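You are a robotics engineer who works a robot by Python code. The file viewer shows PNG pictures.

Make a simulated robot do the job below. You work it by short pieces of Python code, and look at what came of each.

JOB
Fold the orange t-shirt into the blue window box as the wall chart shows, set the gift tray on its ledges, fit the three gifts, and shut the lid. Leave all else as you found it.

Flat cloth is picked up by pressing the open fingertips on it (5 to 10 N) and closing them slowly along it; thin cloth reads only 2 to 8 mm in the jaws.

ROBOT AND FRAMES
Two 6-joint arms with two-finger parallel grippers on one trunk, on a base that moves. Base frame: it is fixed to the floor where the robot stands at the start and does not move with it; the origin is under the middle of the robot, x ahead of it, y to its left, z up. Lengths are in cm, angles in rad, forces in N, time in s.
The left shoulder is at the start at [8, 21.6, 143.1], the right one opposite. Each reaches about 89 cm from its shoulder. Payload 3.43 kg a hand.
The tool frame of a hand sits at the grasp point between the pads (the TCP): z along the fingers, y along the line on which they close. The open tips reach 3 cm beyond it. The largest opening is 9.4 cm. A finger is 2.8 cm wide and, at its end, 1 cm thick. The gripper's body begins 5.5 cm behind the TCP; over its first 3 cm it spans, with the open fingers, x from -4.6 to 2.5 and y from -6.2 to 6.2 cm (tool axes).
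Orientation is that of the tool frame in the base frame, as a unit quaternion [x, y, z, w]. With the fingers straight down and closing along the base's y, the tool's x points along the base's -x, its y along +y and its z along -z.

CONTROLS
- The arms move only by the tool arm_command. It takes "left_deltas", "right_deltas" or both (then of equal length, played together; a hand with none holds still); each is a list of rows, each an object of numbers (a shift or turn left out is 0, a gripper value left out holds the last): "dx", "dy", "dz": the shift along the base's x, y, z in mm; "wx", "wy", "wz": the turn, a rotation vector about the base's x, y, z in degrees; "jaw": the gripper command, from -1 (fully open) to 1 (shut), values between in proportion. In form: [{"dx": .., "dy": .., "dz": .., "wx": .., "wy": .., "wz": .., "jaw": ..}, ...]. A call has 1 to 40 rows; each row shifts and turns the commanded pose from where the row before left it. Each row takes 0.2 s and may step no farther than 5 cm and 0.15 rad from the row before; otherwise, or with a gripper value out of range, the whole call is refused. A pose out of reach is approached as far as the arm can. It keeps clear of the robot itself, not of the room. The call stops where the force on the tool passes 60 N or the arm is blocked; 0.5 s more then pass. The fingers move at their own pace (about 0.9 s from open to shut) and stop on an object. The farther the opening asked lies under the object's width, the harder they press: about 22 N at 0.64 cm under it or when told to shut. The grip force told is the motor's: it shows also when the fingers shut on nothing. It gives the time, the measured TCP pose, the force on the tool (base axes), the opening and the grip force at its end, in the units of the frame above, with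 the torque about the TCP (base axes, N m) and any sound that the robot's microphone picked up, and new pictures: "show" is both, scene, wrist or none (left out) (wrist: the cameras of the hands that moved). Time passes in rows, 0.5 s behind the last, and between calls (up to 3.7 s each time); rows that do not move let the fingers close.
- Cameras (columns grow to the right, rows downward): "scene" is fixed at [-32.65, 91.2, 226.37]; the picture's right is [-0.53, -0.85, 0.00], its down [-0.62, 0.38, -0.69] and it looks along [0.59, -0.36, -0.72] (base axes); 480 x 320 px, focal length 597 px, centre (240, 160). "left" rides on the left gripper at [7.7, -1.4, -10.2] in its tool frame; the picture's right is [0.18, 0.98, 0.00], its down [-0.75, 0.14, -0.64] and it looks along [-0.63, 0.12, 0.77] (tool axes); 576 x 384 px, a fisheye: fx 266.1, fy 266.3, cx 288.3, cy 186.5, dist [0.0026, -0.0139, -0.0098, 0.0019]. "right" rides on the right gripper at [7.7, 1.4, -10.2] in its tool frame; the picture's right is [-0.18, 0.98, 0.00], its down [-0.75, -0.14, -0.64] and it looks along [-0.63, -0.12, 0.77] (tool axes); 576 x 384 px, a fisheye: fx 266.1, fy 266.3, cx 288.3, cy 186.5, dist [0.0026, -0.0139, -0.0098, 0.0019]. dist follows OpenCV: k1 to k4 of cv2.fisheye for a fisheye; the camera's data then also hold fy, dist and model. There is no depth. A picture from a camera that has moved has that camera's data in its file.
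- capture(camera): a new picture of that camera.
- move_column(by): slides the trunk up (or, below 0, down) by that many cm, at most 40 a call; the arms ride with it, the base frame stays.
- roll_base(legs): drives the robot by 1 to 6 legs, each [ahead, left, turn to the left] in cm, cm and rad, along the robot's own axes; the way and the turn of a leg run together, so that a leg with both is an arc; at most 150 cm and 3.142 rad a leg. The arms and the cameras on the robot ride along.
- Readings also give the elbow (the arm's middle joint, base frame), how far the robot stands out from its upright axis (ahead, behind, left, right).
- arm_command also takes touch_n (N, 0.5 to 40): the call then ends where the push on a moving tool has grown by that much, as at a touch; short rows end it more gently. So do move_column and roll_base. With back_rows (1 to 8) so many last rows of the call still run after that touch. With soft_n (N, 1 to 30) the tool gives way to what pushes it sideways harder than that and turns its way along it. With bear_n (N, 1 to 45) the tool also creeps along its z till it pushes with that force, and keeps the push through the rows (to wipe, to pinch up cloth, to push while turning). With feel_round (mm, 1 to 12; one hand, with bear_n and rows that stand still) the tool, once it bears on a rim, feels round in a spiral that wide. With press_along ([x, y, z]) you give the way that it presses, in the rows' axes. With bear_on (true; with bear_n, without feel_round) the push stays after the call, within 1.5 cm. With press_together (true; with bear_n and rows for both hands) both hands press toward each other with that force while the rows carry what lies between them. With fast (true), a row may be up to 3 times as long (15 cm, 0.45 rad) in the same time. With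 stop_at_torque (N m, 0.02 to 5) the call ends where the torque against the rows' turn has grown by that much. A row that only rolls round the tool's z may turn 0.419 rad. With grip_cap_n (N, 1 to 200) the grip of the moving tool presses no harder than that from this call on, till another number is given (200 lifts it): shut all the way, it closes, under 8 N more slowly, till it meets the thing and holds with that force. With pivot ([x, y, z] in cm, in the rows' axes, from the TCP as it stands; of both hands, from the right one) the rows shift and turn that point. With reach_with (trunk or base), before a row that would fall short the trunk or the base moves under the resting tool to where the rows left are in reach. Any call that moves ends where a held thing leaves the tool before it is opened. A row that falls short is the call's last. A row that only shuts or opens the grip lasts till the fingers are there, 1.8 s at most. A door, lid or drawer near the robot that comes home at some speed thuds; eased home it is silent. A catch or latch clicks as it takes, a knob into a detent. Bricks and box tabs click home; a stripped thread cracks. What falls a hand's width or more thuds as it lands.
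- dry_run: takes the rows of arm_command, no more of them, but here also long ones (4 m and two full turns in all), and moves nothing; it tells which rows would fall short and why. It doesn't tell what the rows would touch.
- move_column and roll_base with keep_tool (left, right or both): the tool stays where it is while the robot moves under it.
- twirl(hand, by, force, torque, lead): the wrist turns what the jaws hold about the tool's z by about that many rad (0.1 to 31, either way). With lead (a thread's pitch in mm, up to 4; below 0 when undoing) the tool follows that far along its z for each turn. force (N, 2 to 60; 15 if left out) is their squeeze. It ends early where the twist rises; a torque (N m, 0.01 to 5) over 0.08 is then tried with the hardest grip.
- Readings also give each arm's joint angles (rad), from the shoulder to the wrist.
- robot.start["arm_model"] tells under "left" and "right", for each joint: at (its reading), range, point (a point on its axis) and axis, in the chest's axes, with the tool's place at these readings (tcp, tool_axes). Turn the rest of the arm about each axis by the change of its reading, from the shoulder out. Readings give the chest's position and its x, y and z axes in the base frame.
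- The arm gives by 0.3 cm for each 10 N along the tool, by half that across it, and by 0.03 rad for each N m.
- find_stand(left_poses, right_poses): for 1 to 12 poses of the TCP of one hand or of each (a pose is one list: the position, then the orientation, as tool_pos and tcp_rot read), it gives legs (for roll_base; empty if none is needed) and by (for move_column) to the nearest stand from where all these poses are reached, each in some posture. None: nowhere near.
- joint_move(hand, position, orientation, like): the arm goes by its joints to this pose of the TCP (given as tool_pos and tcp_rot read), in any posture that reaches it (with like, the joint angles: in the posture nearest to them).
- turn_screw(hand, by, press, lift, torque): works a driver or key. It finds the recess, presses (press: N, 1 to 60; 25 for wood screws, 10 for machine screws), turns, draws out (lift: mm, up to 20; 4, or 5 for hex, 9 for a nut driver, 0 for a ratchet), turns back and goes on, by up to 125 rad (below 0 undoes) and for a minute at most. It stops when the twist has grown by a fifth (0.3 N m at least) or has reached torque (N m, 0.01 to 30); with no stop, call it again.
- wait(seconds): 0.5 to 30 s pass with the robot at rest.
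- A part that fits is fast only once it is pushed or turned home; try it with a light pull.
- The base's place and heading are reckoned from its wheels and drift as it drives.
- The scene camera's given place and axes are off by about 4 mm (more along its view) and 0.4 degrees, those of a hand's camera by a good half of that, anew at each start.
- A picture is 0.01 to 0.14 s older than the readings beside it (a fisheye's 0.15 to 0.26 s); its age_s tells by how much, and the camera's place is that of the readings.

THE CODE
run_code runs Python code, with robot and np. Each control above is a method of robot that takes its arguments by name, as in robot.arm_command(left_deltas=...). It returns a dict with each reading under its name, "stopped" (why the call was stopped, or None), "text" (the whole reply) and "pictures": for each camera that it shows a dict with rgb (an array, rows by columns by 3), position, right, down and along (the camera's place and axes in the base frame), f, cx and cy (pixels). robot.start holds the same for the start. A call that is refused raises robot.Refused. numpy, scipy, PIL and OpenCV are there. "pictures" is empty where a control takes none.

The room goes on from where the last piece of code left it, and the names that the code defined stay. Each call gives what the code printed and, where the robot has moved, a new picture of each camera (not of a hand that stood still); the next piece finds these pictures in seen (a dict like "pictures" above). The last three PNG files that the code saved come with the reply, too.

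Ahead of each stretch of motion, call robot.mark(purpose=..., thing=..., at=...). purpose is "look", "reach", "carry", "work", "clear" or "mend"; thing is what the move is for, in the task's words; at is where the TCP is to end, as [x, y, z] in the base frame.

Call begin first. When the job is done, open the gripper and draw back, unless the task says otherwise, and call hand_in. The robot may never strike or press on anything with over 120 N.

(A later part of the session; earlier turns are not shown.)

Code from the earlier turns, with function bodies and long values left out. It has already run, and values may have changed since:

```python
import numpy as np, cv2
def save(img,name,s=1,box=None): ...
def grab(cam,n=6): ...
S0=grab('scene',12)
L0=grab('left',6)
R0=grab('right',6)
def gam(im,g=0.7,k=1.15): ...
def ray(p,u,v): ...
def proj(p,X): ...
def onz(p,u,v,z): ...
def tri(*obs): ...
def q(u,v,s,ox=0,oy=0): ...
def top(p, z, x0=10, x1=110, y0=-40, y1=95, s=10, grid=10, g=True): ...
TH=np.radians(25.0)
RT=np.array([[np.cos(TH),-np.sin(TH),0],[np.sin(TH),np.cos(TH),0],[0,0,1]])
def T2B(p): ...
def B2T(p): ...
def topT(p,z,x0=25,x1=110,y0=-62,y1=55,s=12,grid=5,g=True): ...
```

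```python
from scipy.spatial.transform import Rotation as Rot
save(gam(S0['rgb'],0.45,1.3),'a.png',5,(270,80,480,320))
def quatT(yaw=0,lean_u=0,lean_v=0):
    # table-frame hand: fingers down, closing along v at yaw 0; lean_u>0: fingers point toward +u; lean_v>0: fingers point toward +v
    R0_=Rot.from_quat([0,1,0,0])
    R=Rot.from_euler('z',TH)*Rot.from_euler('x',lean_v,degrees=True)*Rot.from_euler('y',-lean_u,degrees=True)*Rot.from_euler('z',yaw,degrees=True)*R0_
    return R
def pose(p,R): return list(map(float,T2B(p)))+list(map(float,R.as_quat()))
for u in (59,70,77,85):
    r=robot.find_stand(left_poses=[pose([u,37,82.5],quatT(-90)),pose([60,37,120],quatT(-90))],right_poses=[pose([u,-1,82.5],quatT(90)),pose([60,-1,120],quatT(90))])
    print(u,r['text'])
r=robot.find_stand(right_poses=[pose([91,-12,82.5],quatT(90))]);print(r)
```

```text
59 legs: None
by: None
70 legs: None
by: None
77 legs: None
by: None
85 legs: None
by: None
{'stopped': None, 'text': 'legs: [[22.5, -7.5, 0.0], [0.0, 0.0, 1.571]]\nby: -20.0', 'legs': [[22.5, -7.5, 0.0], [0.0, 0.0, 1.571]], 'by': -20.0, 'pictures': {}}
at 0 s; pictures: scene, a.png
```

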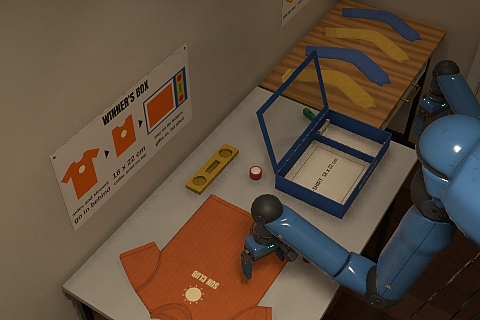

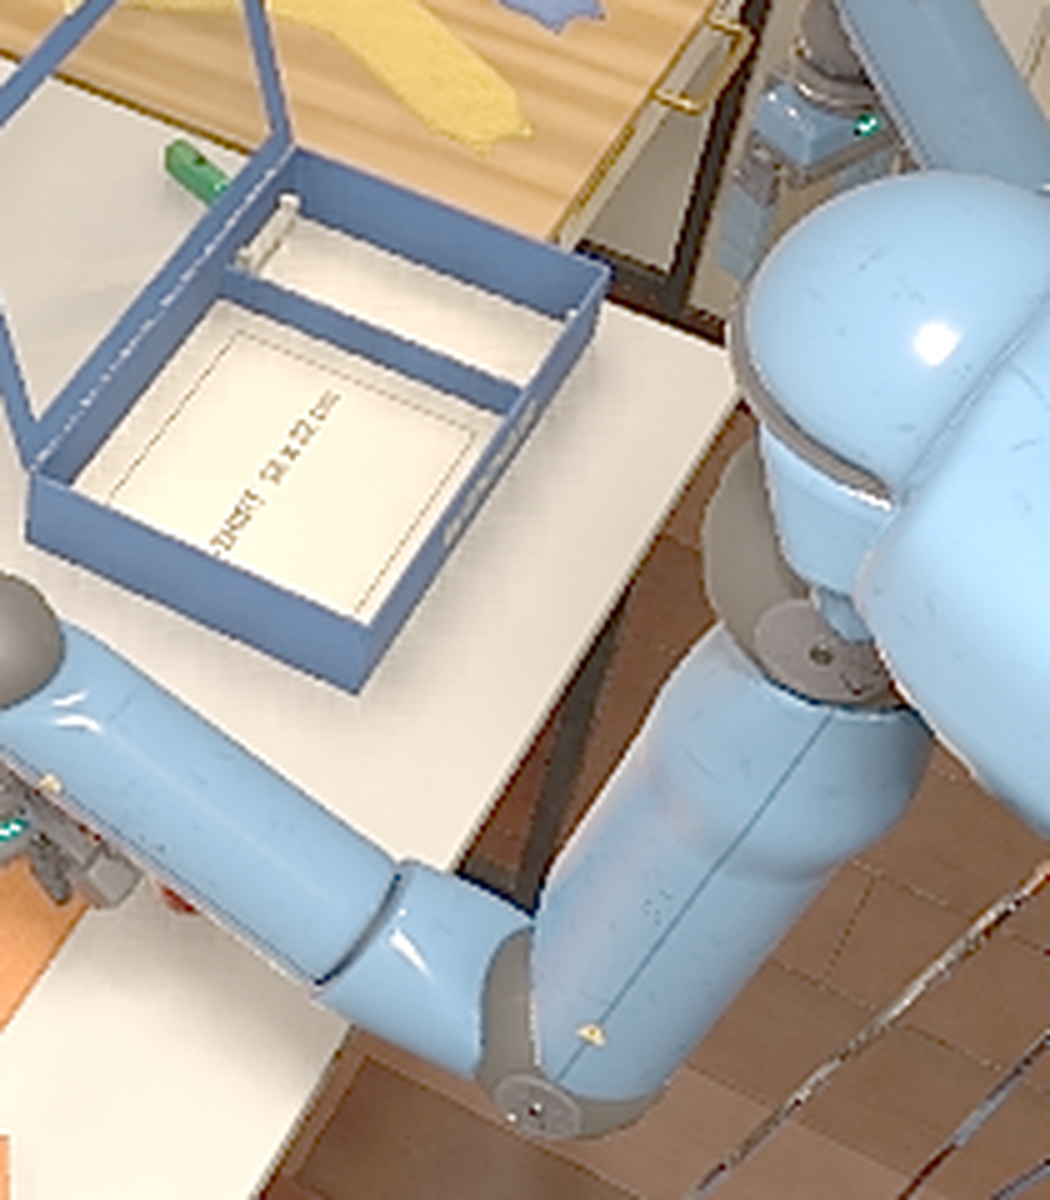

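```python
from scipy.optimize import least_squares
AM=robot.start['arm_model']
def fk(h,qv,full=False):
    m=AM[h]; R=np.eye(3); t=np.zeros(3); pts=[]
    for i in range(7):
        a=np.array(m['axis'][i]); p=np.array(m['point'][i]); pts.append(R@p+t)
        if np.linalg.norm(a)<.5: continue
        Ri=Rot.from_rotvec(a/np.linalg.norm(a)*(qv[i]-m['at'][i])).as_matrix()
        t=R@(p-Ri@p)+t; R=R@Ri
    P=R@np.array(m['tcp'])+t; Rt=R@np.array(m['tool_axes']).T
    return (P,Rt,pts) if full else (P,Rt)
def ik(h,pT,R,stand,q0=None):
    # stand: (u,v,heading rel. table in deg, chest z); R in base frame
    u,v,hd,cz=stand
    Rc=Rot.from_euler('z',TH+np.radians(hd)).as_matrix(); c=T2B([u,v,cz])
    p=Rc.T@(T2B(pT)-c); Rg=Rc.T@R.as_matrix()
    m=AM[h]; idx=[0,1,3,4,5,6]; lo=np.array(m['range'])[idx,0]; hi=np.array(m['range'])[idx,1]
    q0=np.array(m['at'] if q0 is None else q0,float)
    def f(x):
        qq=np.zeros(7);qq[idx]=x;P,Rt=fk(h,qq)
        return np.r_[P-p,30*Rot.from_matrix(Rt@Rg.T).as_rotvec()]
    s=least_squares(f,np.clip(q0[idx],lo+1e-3,hi-1e-3),bounds=(lo,hi))
    qq=np.zeros(7);qq[idx]=s.x
    return qq,float(np.linalg.norm(s.fun))
np.set_printoptions(precision=2,suppress=True,linewidth=160)
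for cz in (143,133,123,115):
  for p in ([59,37,82.5],[70,37,82.5],[77,37,82.5],[60,37,105],[60,37,120],[45,37,82.5]):
    qq,e=ik('left',p,quatT(-90),(5,18,0,cz)); print(cz,p,qq,round(e,2))
# floor things
for uv in [(362,254),(376,262),(377,257),(322,316),(343,291),(362,297)]:
    print(uv,[B2T(onz(S0,*uv,z)).round(1) for z in (0,15,30)])
```

```text
143 [59, 37, 82.5] [-0.06  0.32  0.    1.16  0.   -1.47 -1.52] 0.0
143 [70, 37, 82.5] [-0.04  0.85  0.    0.22  0.   -1.05 -1.53] 1.14
143 [77, 37, 82.5] [-0.04  0.9   0.    0.22 -0.   -1.01 -1.53] 6.24
143 [60, 37, 105] [-0.05  0.4   0.    1.68  0.   -2.01 -1.52] 3.36
143 [60, 37, 120] [-0.05  0.51  0.    1.79  0.   -2.01 -1.52] 13.28
143 [45, 37, 82.5] [-0.08 -0.09  0.    1.67  0.   -1.57 -1.49] 0.0
133 [59, 37, 82.5] [-0.06  0.3   0.    1.49  0.   -1.8  -1.52] 0.0
133 [70, 37, 82.5] [-0.04  0.67  0.    0.9   0.   -1.57 -1.53] 0.0
133 [77, 37, 82.5] [-0.04  1.03  0.    0.22 -0.   -1.21 -1.53] 2.0
133 [60, 37, 105] [-0.05  0.46  0.    1.77  0.   -2.01 -1.52] 10.09
133 [60, 37, 120] [-0.05  0.67  0.    1.74  0.   -2.01 -1.52] 19.21
133 [45, 37, 82.5] [-0.08 -0.08  0.    1.97  0.   -1.89 -1.49] 0.0
123 [59, 37, 82.5] [-0.06  0.35  0.    1.69  0.   -2.01 -1.52] 1.97
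123 [70, 37, 82.5] [-0.04  0.68  0.    1.19  0.   -1.87 -1.53] 0.0
123 [77, 37, 82.5] [-0.04  0.98  0.    0.61  0.   -1.59 -1.53] 0.0
123 [60, 37, 105] [-0.05  0.57  0.    1.78  0.   -2.01 -1.52] 16.33
123 [60, 37, 120] [-0.05  1.84  0.    0.03  0.   -2.01 -1.52] 16.17
123 [45, 37, 82.5] [-0.08 -0.08  0.    2.19  0.   -2.01 -1.49] 4.42
115 [59, 37, 82.5] [-0.06  0.39  0.    1.78  0.   -2.01 -1.52] 7.49
115 [70, 37, 82.5] [-0.04  0.76  0.    1.27  0.   -2.01 -1.53] 1.63
115 [77, 37, 82.5] [-0.04  1.    0.    0.83  0.   -1.83 -1.53] 0.0
115 [60, 37, 105] [-0.05  0.76  0.    1.67  0.   -2.01 -1.52] 20.81
115 [60, 37, 120] [-0.05  1.97  0.    0.03  0.   -2.01 -1.52] 15.32
115 [45, 37, 82.5] [-0.08 -0.1   0.    2.34  0.   -2.01 -1.49] 9.92
(362, 254) [array([ 48.3, -65. ,   0. ]), array([ 45.7, -54.3,  15. ]), array([ 43. , -43.6,  30. ])]
(376, 262) [array([ 41.1, -64.5,   0. ]), array([ 39. , -53.8,  15. ]), array([ 36.9, -43.1,  30. ])]
(377, 257) [array([ 41.9, -67.2,   0. ]), array([ 39.7, -56.4,  15. ]), array([ 37.5, -45.5,  30. ])]
(322, 316) [array([ 48.9, -27.2,   0. ]), array([ 46.2, -19. ,  15. ]), array([ 43.6, -10.8,  30. ])]
(343, 291) [array([ 46.9, -42.9,   0. ]), array([ 44.4, -33.6,  15. ]), array([ 41.8, -24.4,  30. ])]
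(362, 297) [array([ 38.7, -44.7,   0. ]), array([ 36.7, -35.3,  15. ]), array([ 34.8, -26. ,  30. ])]
at 0 s; pictures: none, as the robot has not moved
```

```python
from scipy.interpolate import PchipInterpolator
from scipy.spatial.transform import RotationSpline, Slerp
ST={'r':robot.start}
def upd(r):
    if 'left_tool_pos' in r: ST['r']=r
    return r
def cur(h):
    r=ST['r']; return B2T(np.array(r[h+'_tool_pos'])),Rot.from_quat(r[h+'_tcp_rot'])
def J(w): return float(np.clip(1-2*w/9.4,-1,1))
def plan(wps,vmax=3.5,wmax=0.13,ease=True,n=None,start=None):
    # wps: {hand:[(posT,Rot or None,width or None),...]} equal counts; returns rows for each hand
    hs=list(wps); K=len(wps[hs[0]]); Ps={};Rs={};Ws={}
    for h in hs:
        p,R=cur(h) if not start or h not in start else start[h]
        Pl=[np.array(p,float)];Rl=[R];Wl=[ST['r'][h+'_gripper_width']];anyw=False
        for w in wps[h]:
            Pl.append(np.array(w[0],float) if w[0] is not None else Pl[-1]);Rl.append(w[1] if len(w)>1 and w[1] is not None else Rl[-1])
            if len(w)>2 and w[2] is not None: Wl.append(w[2]);anyw=True
            else: Wl.append(Wl[-1])
        Ps[h]=np.array(Pl);Rs[h]=Rl;Ws[h]=np.array(Wl) if anyw else None
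    seg=np.array([max(max(np.linalg.norm(Ps[h][i+1]-Ps[h][i])/vmax,(Rs[h][i+1]*Rs[h][i].inv()).magnitude()/wmax,0.3) for h in hs) for i in range(K)])
    tk=np.r_[0,np.cumsum(seg)]; T=tk[-1]
    N=n or int(np.ceil(T+(2 if ease else 0)))
    while True:
        wv=np.ones(N)
        if ease and N>=4: wv[0]=wv[-1]=0.35; wv[1]=wv[-2]=0.75
        tt=np.r_[0,np.cumsum(wv)]/wv.sum()*T; tt[-1]=T
        out={};ok=True
        for h in hs:
            Pp=PchipInterpolator(tk,Ps[h])(tt) if K>1 else Ps[h][0]+np.outer(tt/T,Ps[h][1]-Ps[h][0])
            Rr=Slerp(tk,Rot.concatenate(Rs[h]))(tt); rows=[]
            for i in range(N):
                d=T2B(Pp[i+1]-Pp[i])*10; w=(Rr[i+1]*Rr[i].inv()).as_rotvec()
                if np.linalg.norm(d)>49 or np.linalg.norm(w)>0.148: ok=False
                w=np.degrees(w); row=dict(dx=float(d[0]),dy=float(d[1]),dz=float(d[2]),wx=float(w[0]),wy=float(w[1]),wz=float(w[2]))
                if Ws[h] is not None: row['jaw']=J(np.interp(tt[i+1],tk,Ws[h]))
                rows.append(row)
            out[h+'_deltas']=rows
        if ok: return out
        N+=1
def rep(r):
    if r.get('stopped'): print('STOPPED',r['stopped'])
    for h in ('left','right'):
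        p,R=cur(h); M=RT.T@R.as_matrix()
        print(h,'T',p.round(2),'z',M[:,2].round(2),'y',M[:,1].round(2),'F',B2T(r[h+'_contact_force']).round(1),'w',r[h+'_gripper_width'],'g',r[h+'_grip_force'],'q',np.round(r[h+'_joint angles'],2))
    b=r['robot x, y, heading']; print('base T',B2T([b[0],b[1],0]).round(1)[:2],round(np.degrees(b[2]-TH),1),'chest z',r['chest position'][2],'t',r['t'],'out',r['stands out'])
    known=('t:','left_','right_','trunk travel','robot x','stands out','chest ')
    for l in r['text'].split('\n'):
        if not l.startswith(known): print('  >',l)
def go(wps,vmax=3.5,wmax=0.13,ease=True,n=None,dry=False,**kw):
    rows=plan(wps,vmax,wmax,ease,n)
    N=len(next(iter(rows.values())))
    if dry:
        print(N,'rows',robot.dry_run(**{k:v[:40] for k,v in rows.items()})['text']); return
    for i in range(0,N,40):
        r=upd(robot.arm_command(**{k:v[i:i+40] for k,v in rows.items()},**kw))
        if r['stopped']: break
    rep(r); return r
def mark(p,thing,at): robot.mark(purpose=p,thing=thing,at=[float(x) for x in T2B(at)])
W={'left':[(B2T([48,32,99]),quatT(-25-60),7.5)],'right':[(B2T([47,-32,99]),quatT(-25+60),7.5)]}
go(W,dry=True)
```

```text
11 rows left hand would fall short: row 7, 11 (row 7: joint 5 at its end (1 is at the shoulder); short by 1.3 cm and 0.122 rad; the last pose is in reach with the trunk moved by 5.0 cm; with reach_with the robot looks for a place from which the rows are in reach)
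right hand would fall short: row 10 (row 10: joint 5 at its end (1 is at the shoulder); short by 1.0 cm and 0.07 rad; the last pose is in reach with the trunk moved by 5.0 cm; with reach_with the robot looks for a place from which the rows are in reach)
at 0 s; pictures: scene
```

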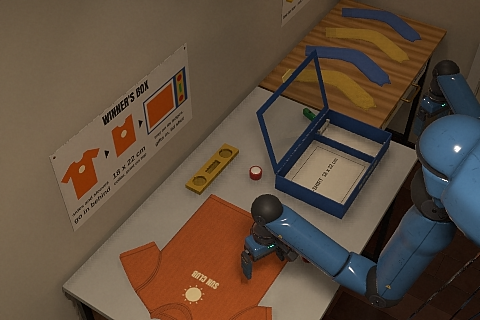

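```python
W={'left':[(B2T([48,32,96]),quatT(-25-60),7.5)],'right':[(B2T([50,-34,95.5]),quatT(-25+60),7.5)]}
go(W,dry=True)
mark('reach','orange t-shirt',B2T([48,32,96]))
r=go(W)
L1=grab('left',3);R1=grab('right',4);S1=grab('scene',6)
save(gam(R1['rgb'],0.55),'r.png',2.5);save(gam(L1['rgb']),'l.png',2.5);save(topT(S1,79.5),'ts.png')
```

```text
11 rows every row is in reach
left T [57.02  8.77 96.  ] z [ 0. -0. -1.] y [1.   0.09 0.  ] F [-0.1  1.3 -1.3] w 7.41 g 0.0 q [ 0.26  0.19  0.    1.76  0.   -1.95 -1.31]
right T [ 30.97 -51.87  95.53] z [ 0. -0. -1.] y [-0.57  0.82 -0.  ] F [ 1.5 -3.1 -2.7] w 7.41 g 0.0 q [ 0.29  0.25  0.    1.66  0.   -1.91 -1.33]
base T [ 0. -0.] -24.9 chest z 143.13 t 2.9 out [55.0, 33.0, 41.0, 42.0]
  > left joints allow a turn about the tool's z of: [1.571, -4.189]
  > right joints allow a turn about the tool's z of: [4.189, -1.571]
at 3 s; pictures: scene, right, left, r.png, l.png, ts.png
```

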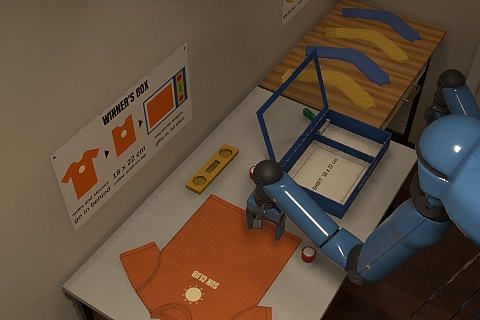

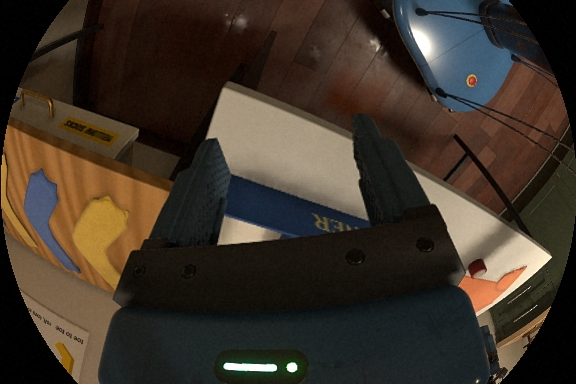

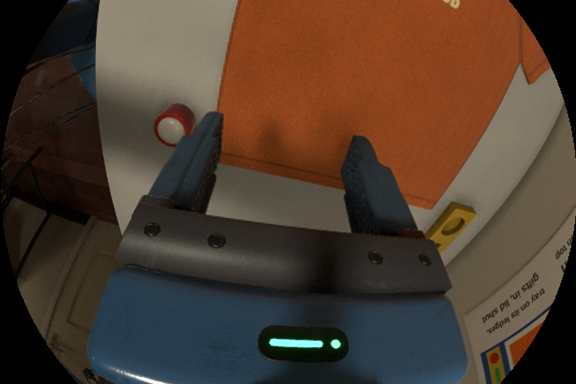

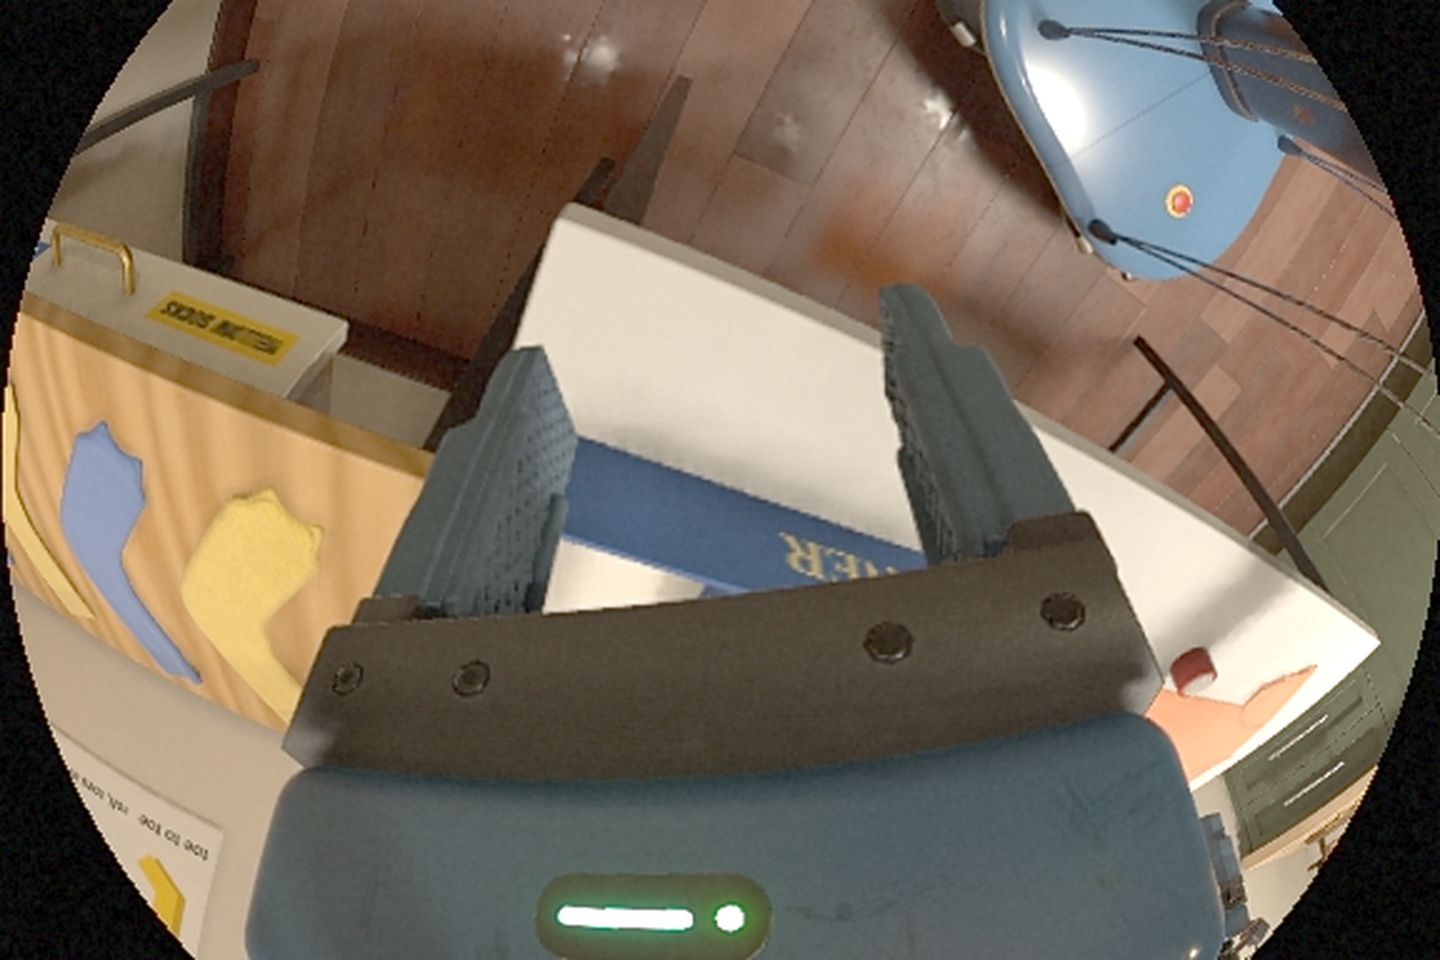

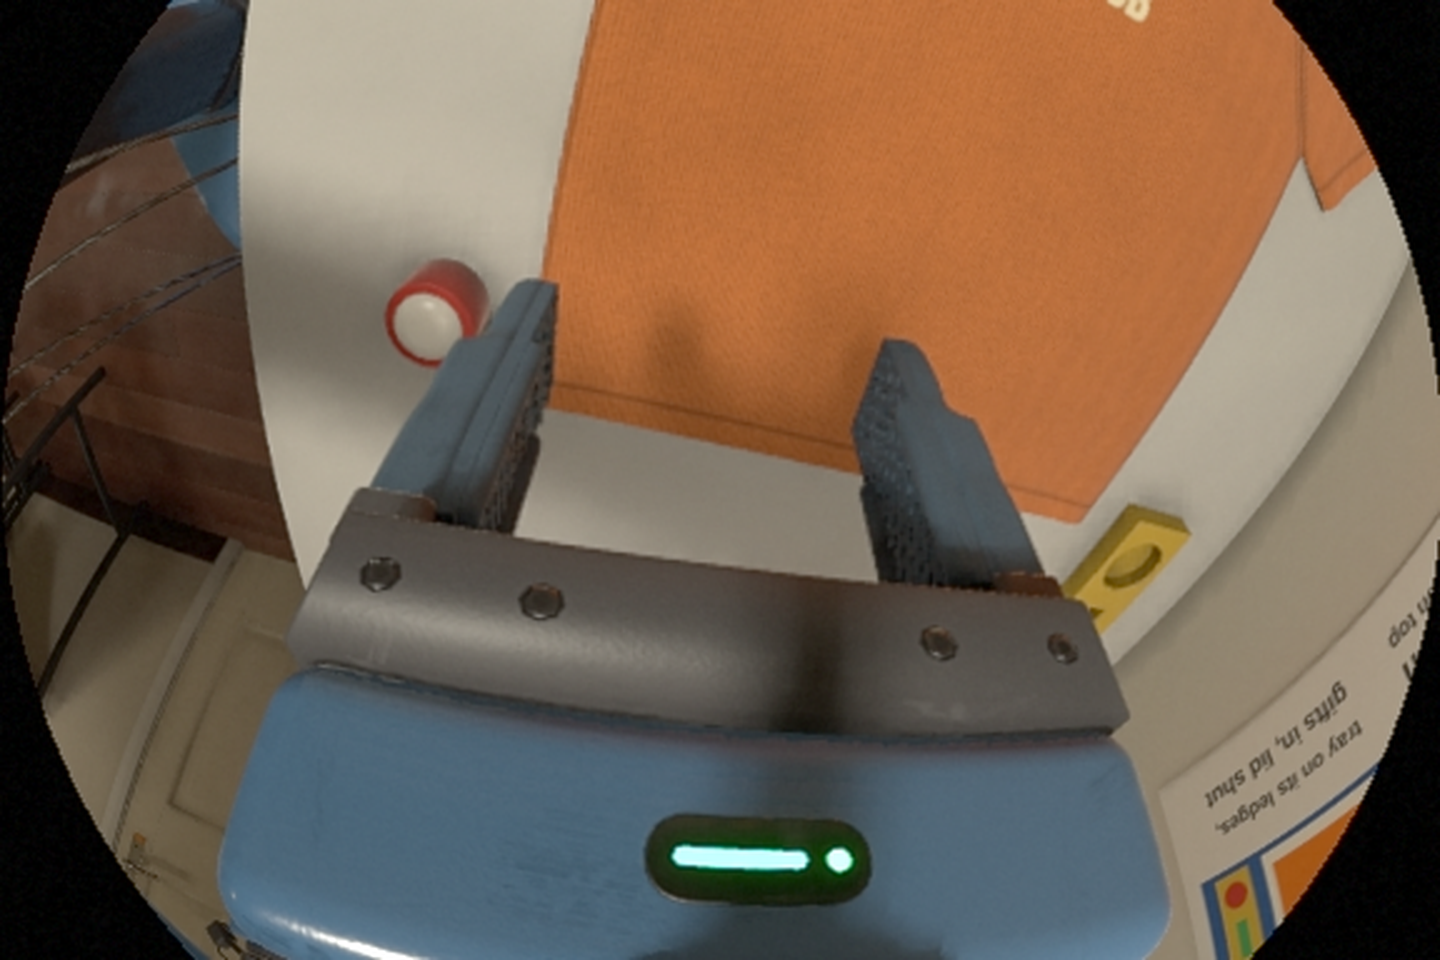

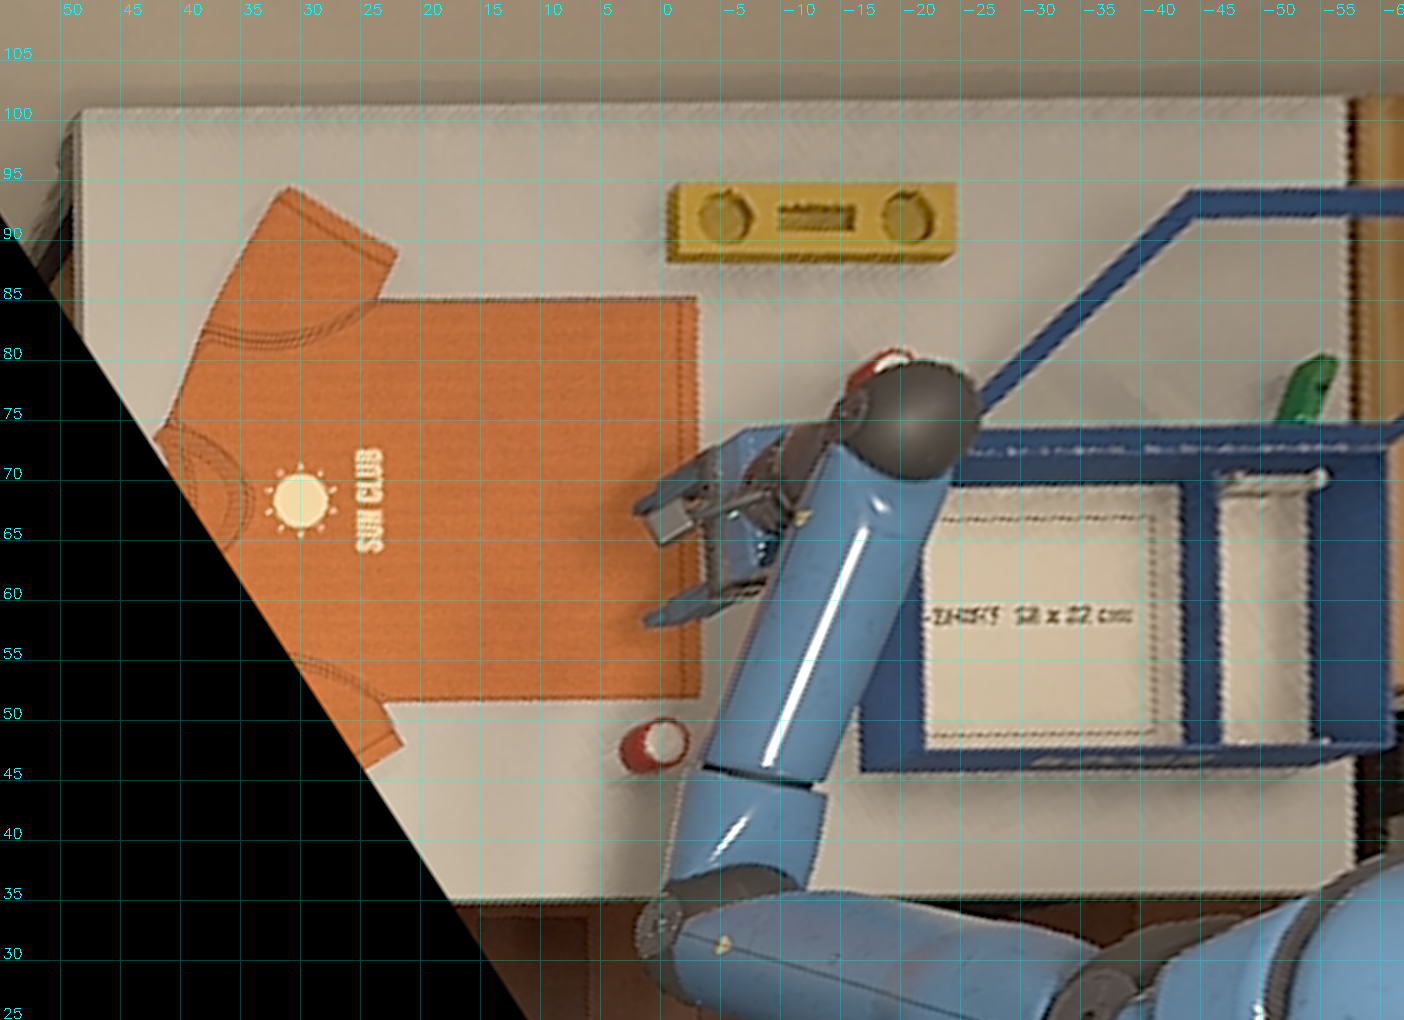

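```python
for nm,uv in dict(f1=(985,50),f2=(1060,210),f3=(1100,262),corner=(1150,280),side=(1250,225),wheel=(1085,248),wheelR=(962,36),an1=(1050,30),an2=(1100,230),an3=(1285,145),col=(1205,40)).items():
    print(nm,[onz(R1,*q(*uv,2.5),z).round(1) for z in (5,15,25,32)])
print('legL',B2T(onz(R1,*q(1137,340,2.5),0)),'legR',B2T(onz(R1,*q(685,77,2.5),0)),'leg2',B2T(onz(R1,*q(608,160,2.5),0)))
print('table NL corner',B2T(onz(R1,*q(1378,642,2.5),79.5)),'NR',B2T(onz(R1,*q(560,218,2.5),79.5)))
# stays: planes through camera
for a,b in [((1100,230),(1438,372)),((1100,230),(1435,432)),((1050,30),(1310,45)),((1050,30),(1345,105))]:
    o,d=ray(R1,*q(*b,2.5)); print([ (o+d*t).round(0) for t in (50,60,70,80,90)])
# table height from hand cameras
for nm,obs in dict(hemfar=[(S1,*q(637,584,3)),(L1,*q(1083,522,2.5))],arm=[(S1,*q(485,753,3)),(L1,*q(1303,160,2.5))],sl=[(S1,*q(462,725,3)),(L1,*q(1326,210,2.5))],
    red=[(L0,*q(293,235,2.5)),(L1,*q(428,322,2.5))],red2=[(S1,308,252),(L0,*q(293,235,2.5)),(L1,*q(428,322,2.5))]).items():
    X,e=tri(*obs);print(nm,B2T(X),e)
save(topT(L1,79.5,x0=35,x1=102,y0=-25,y1=45,s=16),'tl.png')
```

```text
f1 [array([ 17.9, -12. ,   5. ]), array([ 20.6, -14.8,  15. ]), array([ 23.3, -17.5,  25. ]), array([ 25.2, -19.5,  32. ])]
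f2 [array([20.8, 18. ,  5. ]), array([23.2, 12.3, 15. ]), array([25.6,  6.5, 25. ]), array([27.3,  2.5, 32. ])]
f3 [array([18.3, 31.3,  5. ]), array([21. , 24.3, 15. ]), array([23.6, 17.2, 25. ]), array([25.5, 12.3, 32. ])]
corner [array([10.3, 41. ,  5. ]), array([13.7, 33. , 15. ]), array([17.1, 24.9, 25. ]), array([19.5, 19.3, 32. ])]
side [array([-16.6,  43.6,   5. ]), array([-10.5,  35.3,  15. ]), array([-4.4, 27. , 25. ]), array([-0.1, 21.2, 32. ])]
wheel [array([19.8, 27.1,  5. ]), array([22.3, 20.5, 15. ]), array([24.8, 13.8, 25. ]), array([26.5,  9.2, 32. ])]
wheelR [array([ 19.8, -15.8,   5. ]), array([ 22.3, -18.1,  15. ]), array([ 24.8, -20.5,  25. ]), array([ 26.5, -22.2,  32. ])]
an1 [array([ 6.4, -9.3,  5. ]), array([ 10.2, -12.3,  15. ]), array([ 14. , -15.4,  25. ]), array([ 16.7, -17.5,  32. ])]
an2 [array([15.7, 25.7,  5. ]), array([18.6, 19.2, 15. ]), array([21.5, 12.7, 25. ]), array([23.5,  8.1, 32. ])]
an3 [array([-32.5,  32.6,   5. ]), array([-24.8,  25.4,  15. ]), array([-17.1,  18.2,  25. ]), array([-11.8,  13.2,  32. ])]
col [array([-21.9,   5.6,   5. ]), array([-15.2,   1.1,  15. ]), array([-8.6, -3.4, 25. ]), array([-4. , -6.6, 32. ])]
legL [38.54 44.16  0.  ] legR [ 36.96 -55.73   0.  ] leg2 [ 54.2  -61.68   0.  ]
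table NL corner [34.9  47.85 79.5 ] NR [ 34.42 -57.7   79.5 ]
[array([17., -4., 85.]), array([11.,  4., 81.]), array([ 6., 11., 77.]), array([ 0., 18., 73.]), array([-5., 25., 69.])]
[array([19., -1., 87.]), array([14.,  7., 83.]), array([ 9., 14., 79.]), array([ 4., 22., 76.]), array([-1., 30., 72.])]
[array([ 13., -21.,  72.]), array([  7., -17.,  65.]), array([  0., -13.,  59.]), array([ -6., -10.,  52.]), array([-13.,  -6.,  45.])]
[array([ 13., -17.,  74.]), array([  7., -13.,  68.]), array([ 1., -8., 62.]), array([-6., -4., 55.]), array([-12.,   1.,  49.])]
hemfar [85.64 -4.17 78.12] [0.27, 0.27]
arm [85.12 23.   78.94] [0.04, 0.04]
sl [89.13 21.65 78.87] [0.13, 0.13]
red [46.34  1.84 83.03] [0.07, 0.07]
red2 [46.63  2.66 84.04] [0.34, 0.42, 0.15]
at 3 s; pictures: tl.png
```

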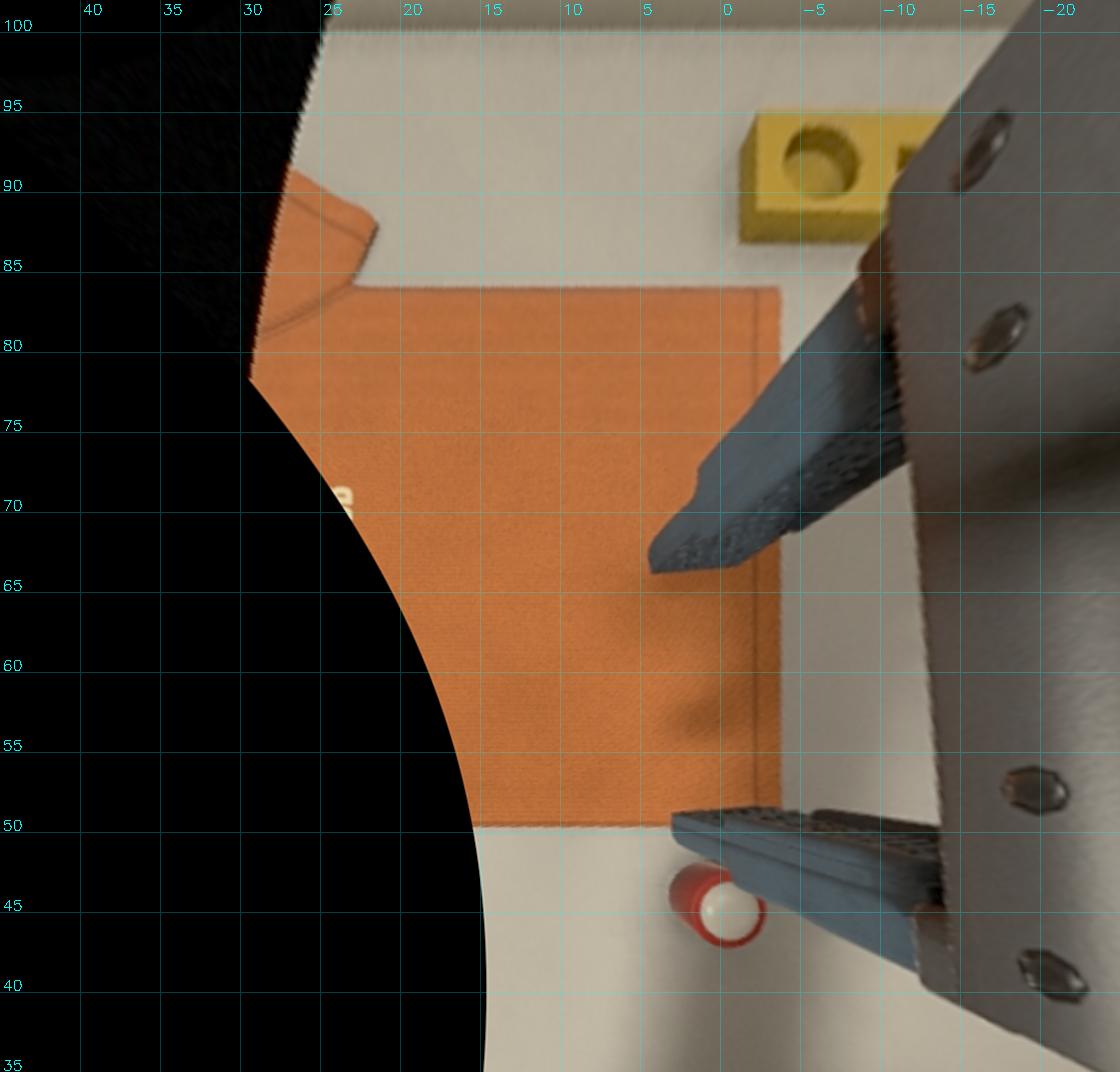

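```python
def leg_to(u,v,hd=0):
    b=ST['r']['robot x, y, heading']; tgt=T2B([u,v,0])[:2]; th=TH+np.radians(hd)-b[2]
    d=Rot.from_euler('z',-b[2]).as_matrix()[:2,:2]@(tgt-np.array(b[:2]))
    if abs(th)>1e-4:
        V=np.array([[np.sin(th)/th,-(1-np.cos(th))/th],[(1-np.cos(th))/th,np.sin(th)/th]]); d=np.linalg.solve(V,d)
    return [float(d[0]),float(d[1]),float(th)]
mark('reach','orange t-shirt',[57,48,96])
lg=leg_to(9,16);print(lg)
r=upd(robot.roll_base(legs=[lg]));rep(r)
W={'left':[([76.5,36.5,103],quatT(-90),6)],'right':[([63,-7,100],quatT(78),6.5),([76.5,-1,103],quatT(90),6)]}
W['left']=[([65,43,100],quatT(-75),6.5)]+W['left']
go(W,dry=True)
```

```text
[5.329930908097757, 17.736119322190483, 0.4353323129985824]
left T [57.53 46.97 95.89] z [ 0. -0. -1.] y [ 0.88  0.48 -0.  ] F [-0.6  2.1 -0.9] w 7.41 g 0.0 q [ 0.26  0.19  0.    1.76  0.   -1.95 -1.31]
right T [ 58.38 -19.06  95.57] z [ 0.  0. -1.] y [-0.86  0.52  0.  ] F [-0.7 -2.1 -0.6] w 7.41 g 0.1 q [ 0.29  0.25  0.    1.66  0.   -1.91 -1.33]
base T [ 9.1 15.9] -0.9 chest z 143.13 t 5.2 out [56.0, 39.0, 41.0, 42.0]
11 rows every row is in reach
at 5 s; pictures: scene, right, left
```

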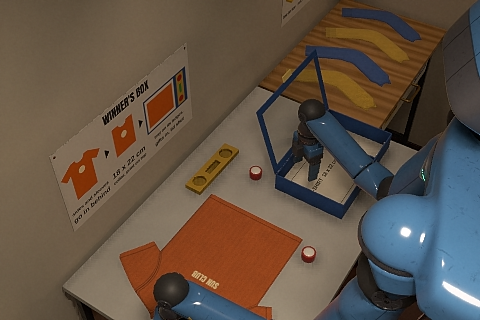

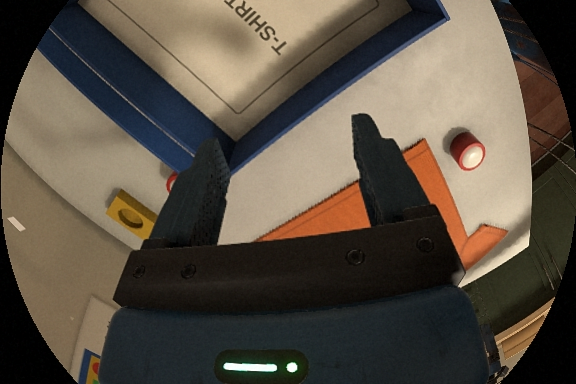

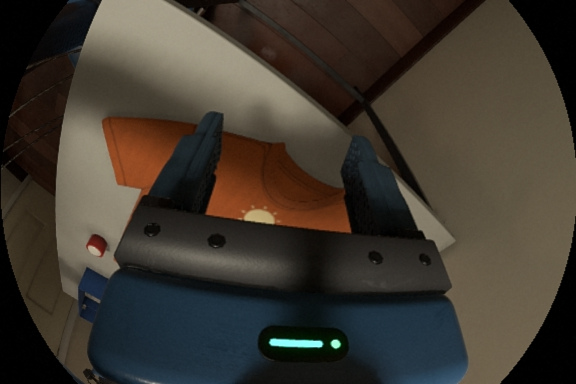

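```python
L2=grab('left',3);R2=grab('right',3);S2=grab('scene',4)
mark('reach','orange t-shirt',[76.5,36.5,90])
r=go(W)
L3=grab('left',3);R3=grab('right',3)
r=upd(robot.move_column(by=-13));rep(r)
L4=grab('left',3);R4=grab('right',3);S4=grab('scene',4)
kw=dict(x0=35,x1=102,y0=-30,y1=52,s=9)
save(np.vstack([np.hstack([topT(L2,79.3,**kw),topT(R2,79.3,**kw)]),np.hstack([topT(L3,79.3,**kw),topT(R3,79.3,**kw)])]),'a.png')
save(np.hstack([topT(L4,79.3,x0=62,x1=98,y0=22,y1=50,s=25),topT(R4,79.3,x0=62,x1=98,y0=-14,y1=14,s=25)]),'b.png')
```

```text
left T [ 76.45  36.4  103.1 ] z [ 0.01  0.   -1.  ] y [1.   0.   0.01] F [-0.3  1.3 -0.9] w 6.0 g 0.0 q [ 0.01  0.75  0.    1.08 -0.   -1.83 -1.56]
right T [ 76.46  -1.1  102.95] z [ 0.  0. -1.] y [-1.  0. -0.] F [-0.4 -2.8 -2.8] w 6.12 g 0.0 q [-0.1   0.79  0.    1.    0.   -1.79 -1.49]
base T [ 9.1 15.9] -0.9 chest z 143.13 t 8.7 out [73.0, 39.0, 34.0, 36.0]
  > left joints allow a turn about the tool's z of: [1.396, -4.538]
  > right joints allow a turn about the tool's z of: [4.363, -1.396]
left T [76.51 36.39 90.21] z [ 0.  0. -1.] y [1. 0. 0.] F [-0.6  2.   0.3] w 6.0 g 0.0 q [ 0.01  0.75  0.    1.08 -0.   -1.83 -1.56]
right T [76.42 -1.08 90.08] z [ 0.  0. -1.] y [-1.  0. -0.] F [ 1.1 -2.8 -0.3] w 6.12 g 0.0 q [-0.1   0.79  0.    1.    0.   -1.79 -1.48]
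base T [ 9.1 15.9] -0.9 chest z 130.13 t 10.9 out [73.0, 39.0, 34.0, 36.0]
at 11 s; pictures: scene, right, left, a.png, b.png
```

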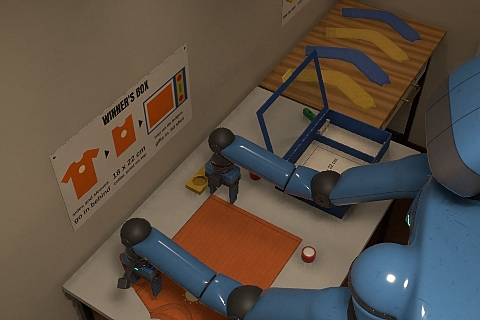

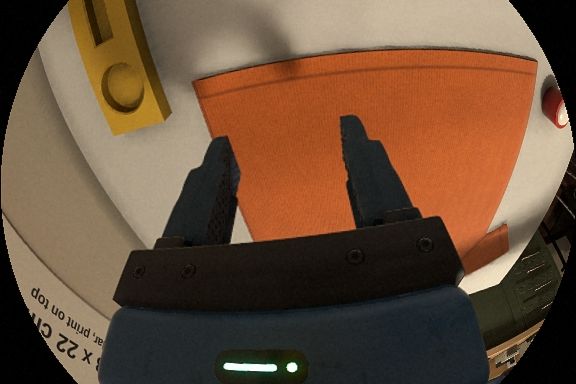

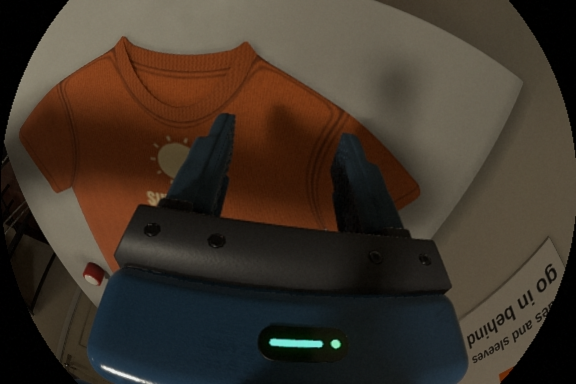

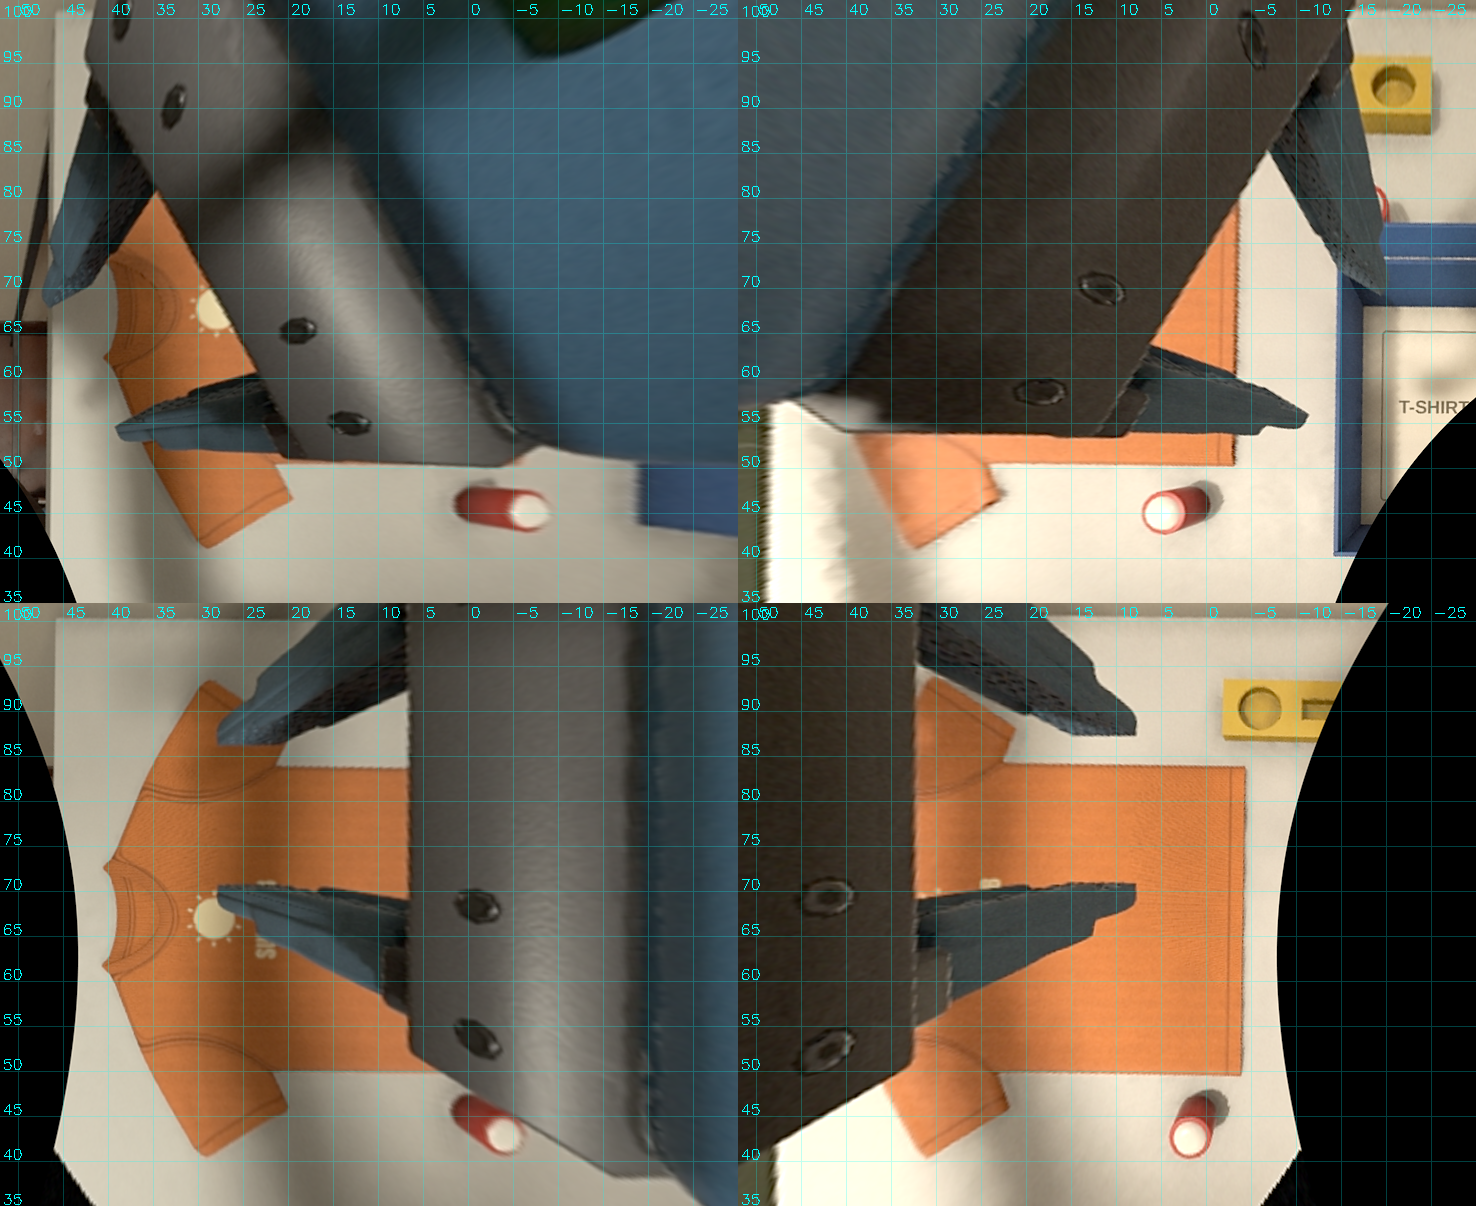

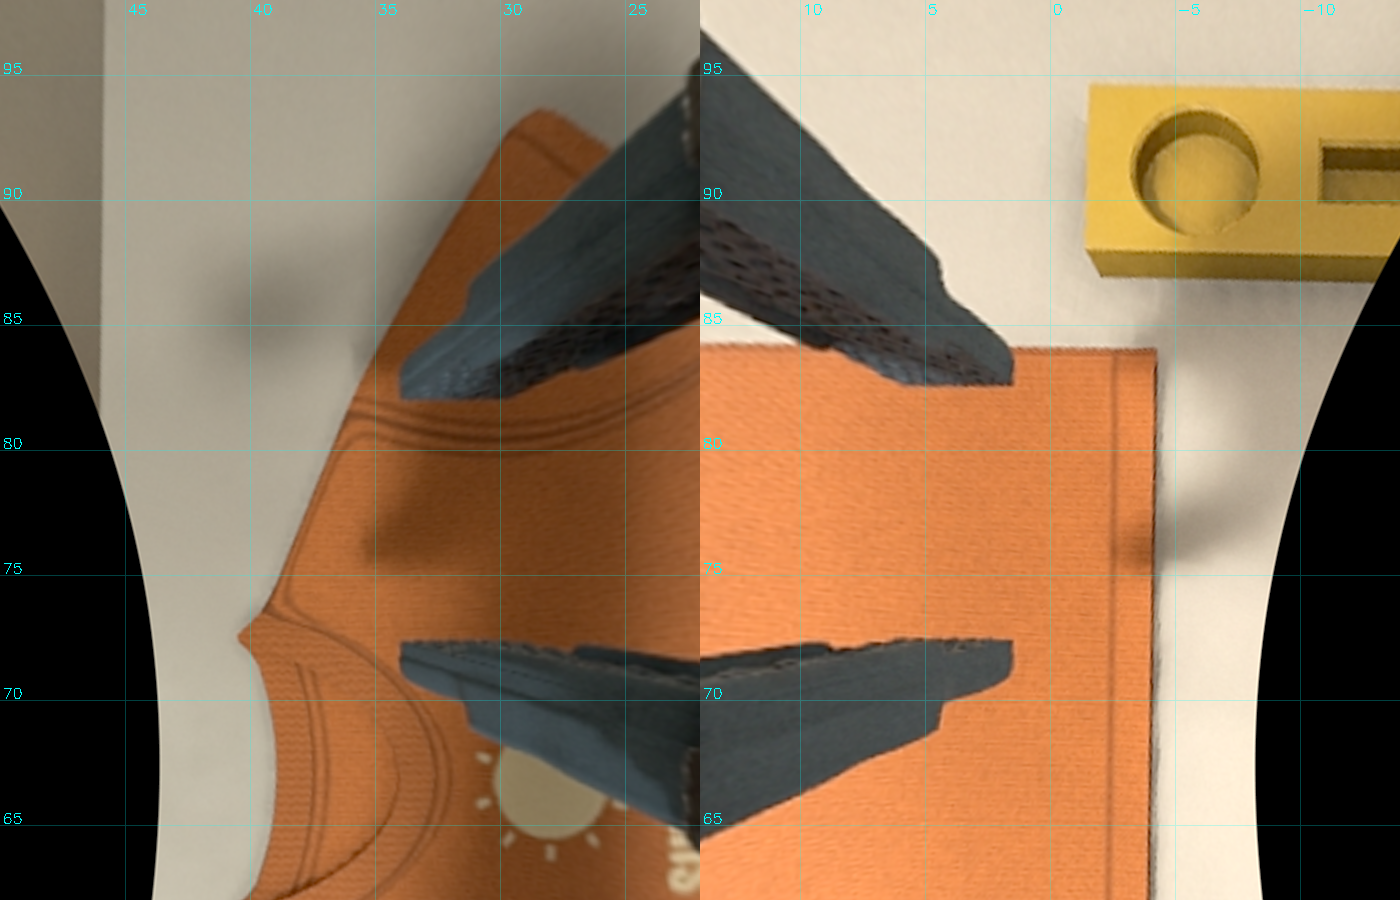

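```python
def warpT(p,z,x0,x1,y0,y1,s):
    ys=y1-(np.arange(int((y1-y0)*s))+.5)/s; xs=x1-(np.arange(int((x1-x0)*s))+.5)/s
    Y,X=np.meshgrid(ys,xs); uv=proj(p,T2B(np.stack([X,Y,np.full_like(X,z)],-1))).astype(np.float32)
    return cv2.remap(np.asarray(p['rgb']).astype(np.float32),uv[...,0],uv[...,1],cv2.INTER_LINEAR),X,Y
def omask(im):
    r,g,b=im[...,0],im[...,1],im[...,2]
    return (r>25)&(g<0.62*r)&(g>0.22*r)&(b<0.42*r)
def tt(*obs):  # observations given as table coords read from a top view at height z
    X,e=tri(*[(p,*proj(p,T2B([u,v,z]))) for p,u,v,z in obs]); return B2T(X).round(2),e
def outline(p,z,box,s=20):
    im,X,Y=warpT(p,z,*box,s); m=omask(im); return X[m],Y[m]
for nm,p in dict(L2=L2,L3=L3,L4=L4,R2=R2,R3=R3,R4=R4).items():
  for z in (79.3,80.3):
    x,y=outline(p,z,(38,49,15,40)); 
    if len(x): i=np.argsort(x)[:15]; j=np.argsort(y)[:15]; s='sleeve tip %.2f %.2f  cuff %.2f %.2f'%(x[i].mean(),y[i].mean(),x[j].mean(),y[j].mean())
    else: s=''
    x,y=outline(p,z,(45,55,10,14)); s+='  near edge %.2f'%np.percentile(x,1) if len(x) else ''
    x,y=outline(p,z,(80,90,10,14)); s+='  far edge %.2f'%np.percentile(x,99) if len(x) else ''
    x,y=outline(p,z,(74,78,-8,0)); s+='  hem %.2f'%np.percentile(y,1) if len(x) else ''
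    x,y=outline(p,z,(76,76.5,30,45)); s+='  shoulder %.2f'%np.percentile(y,99.5) if len(x) else ''
    print(nm,z,s)
```

```text
L2 79.3 sleeve tip 41.20 28.94  cuff 46.71 19.71  near edge 50.73  shoulder 37.77
L2 80.3 sleeve tip 41.61 29.77  cuff 46.93 20.96  near edge 50.77  shoulder 37.77
L3 79.3 sleeve tip 40.69 29.01  cuff 46.06 20.13  near edge 50.08  far edge 83.58  shoulder 38.27
L3 80.3 sleeve tip 41.70 29.49  cuff 46.91 20.84  near edge 50.83  far edge 83.33  shoulder 38.45
L4 79.3 sleeve tip 40.02 28.62  cuff 45.31 19.71  near edge 49.83  shoulder 38.23
L4 80.3 sleeve tip 41.68 29.35  cuff 46.75 20.86  near edge 51.02  shoulder 38.48
R2 79.3 sleeve tip 41.28 31.89  cuff 47.13 23.05  near edge 50.52  hem -3.58
R2 80.3 sleeve tip 41.73 29.81  cuff 47.34 21.25  near edge 50.62  hem -4.38
R3 79.3 sleeve tip 40.67 30.84  cuff 46.09 21.96  near edge 49.88  far edge 83.92  hem -4.22  shoulder 32.74
R3 80.3 sleeve tip 41.70 29.60  cuff 46.93 21.06  near edge 50.62  far edge 83.67  hem -4.38  shoulder 31.52
R4 79.3 sleeve tip 39.57 31.82  cuff 45.41 22.75  near edge 49.33  far edge 84.12  hem -4.12
R4 80.3 sleeve tip 41.27 29.88  cuff 46.84 21.25  near edge 50.58  far edge 83.72  hem -4.38
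at 11 s; pictures: none, as the robot has not moved
```

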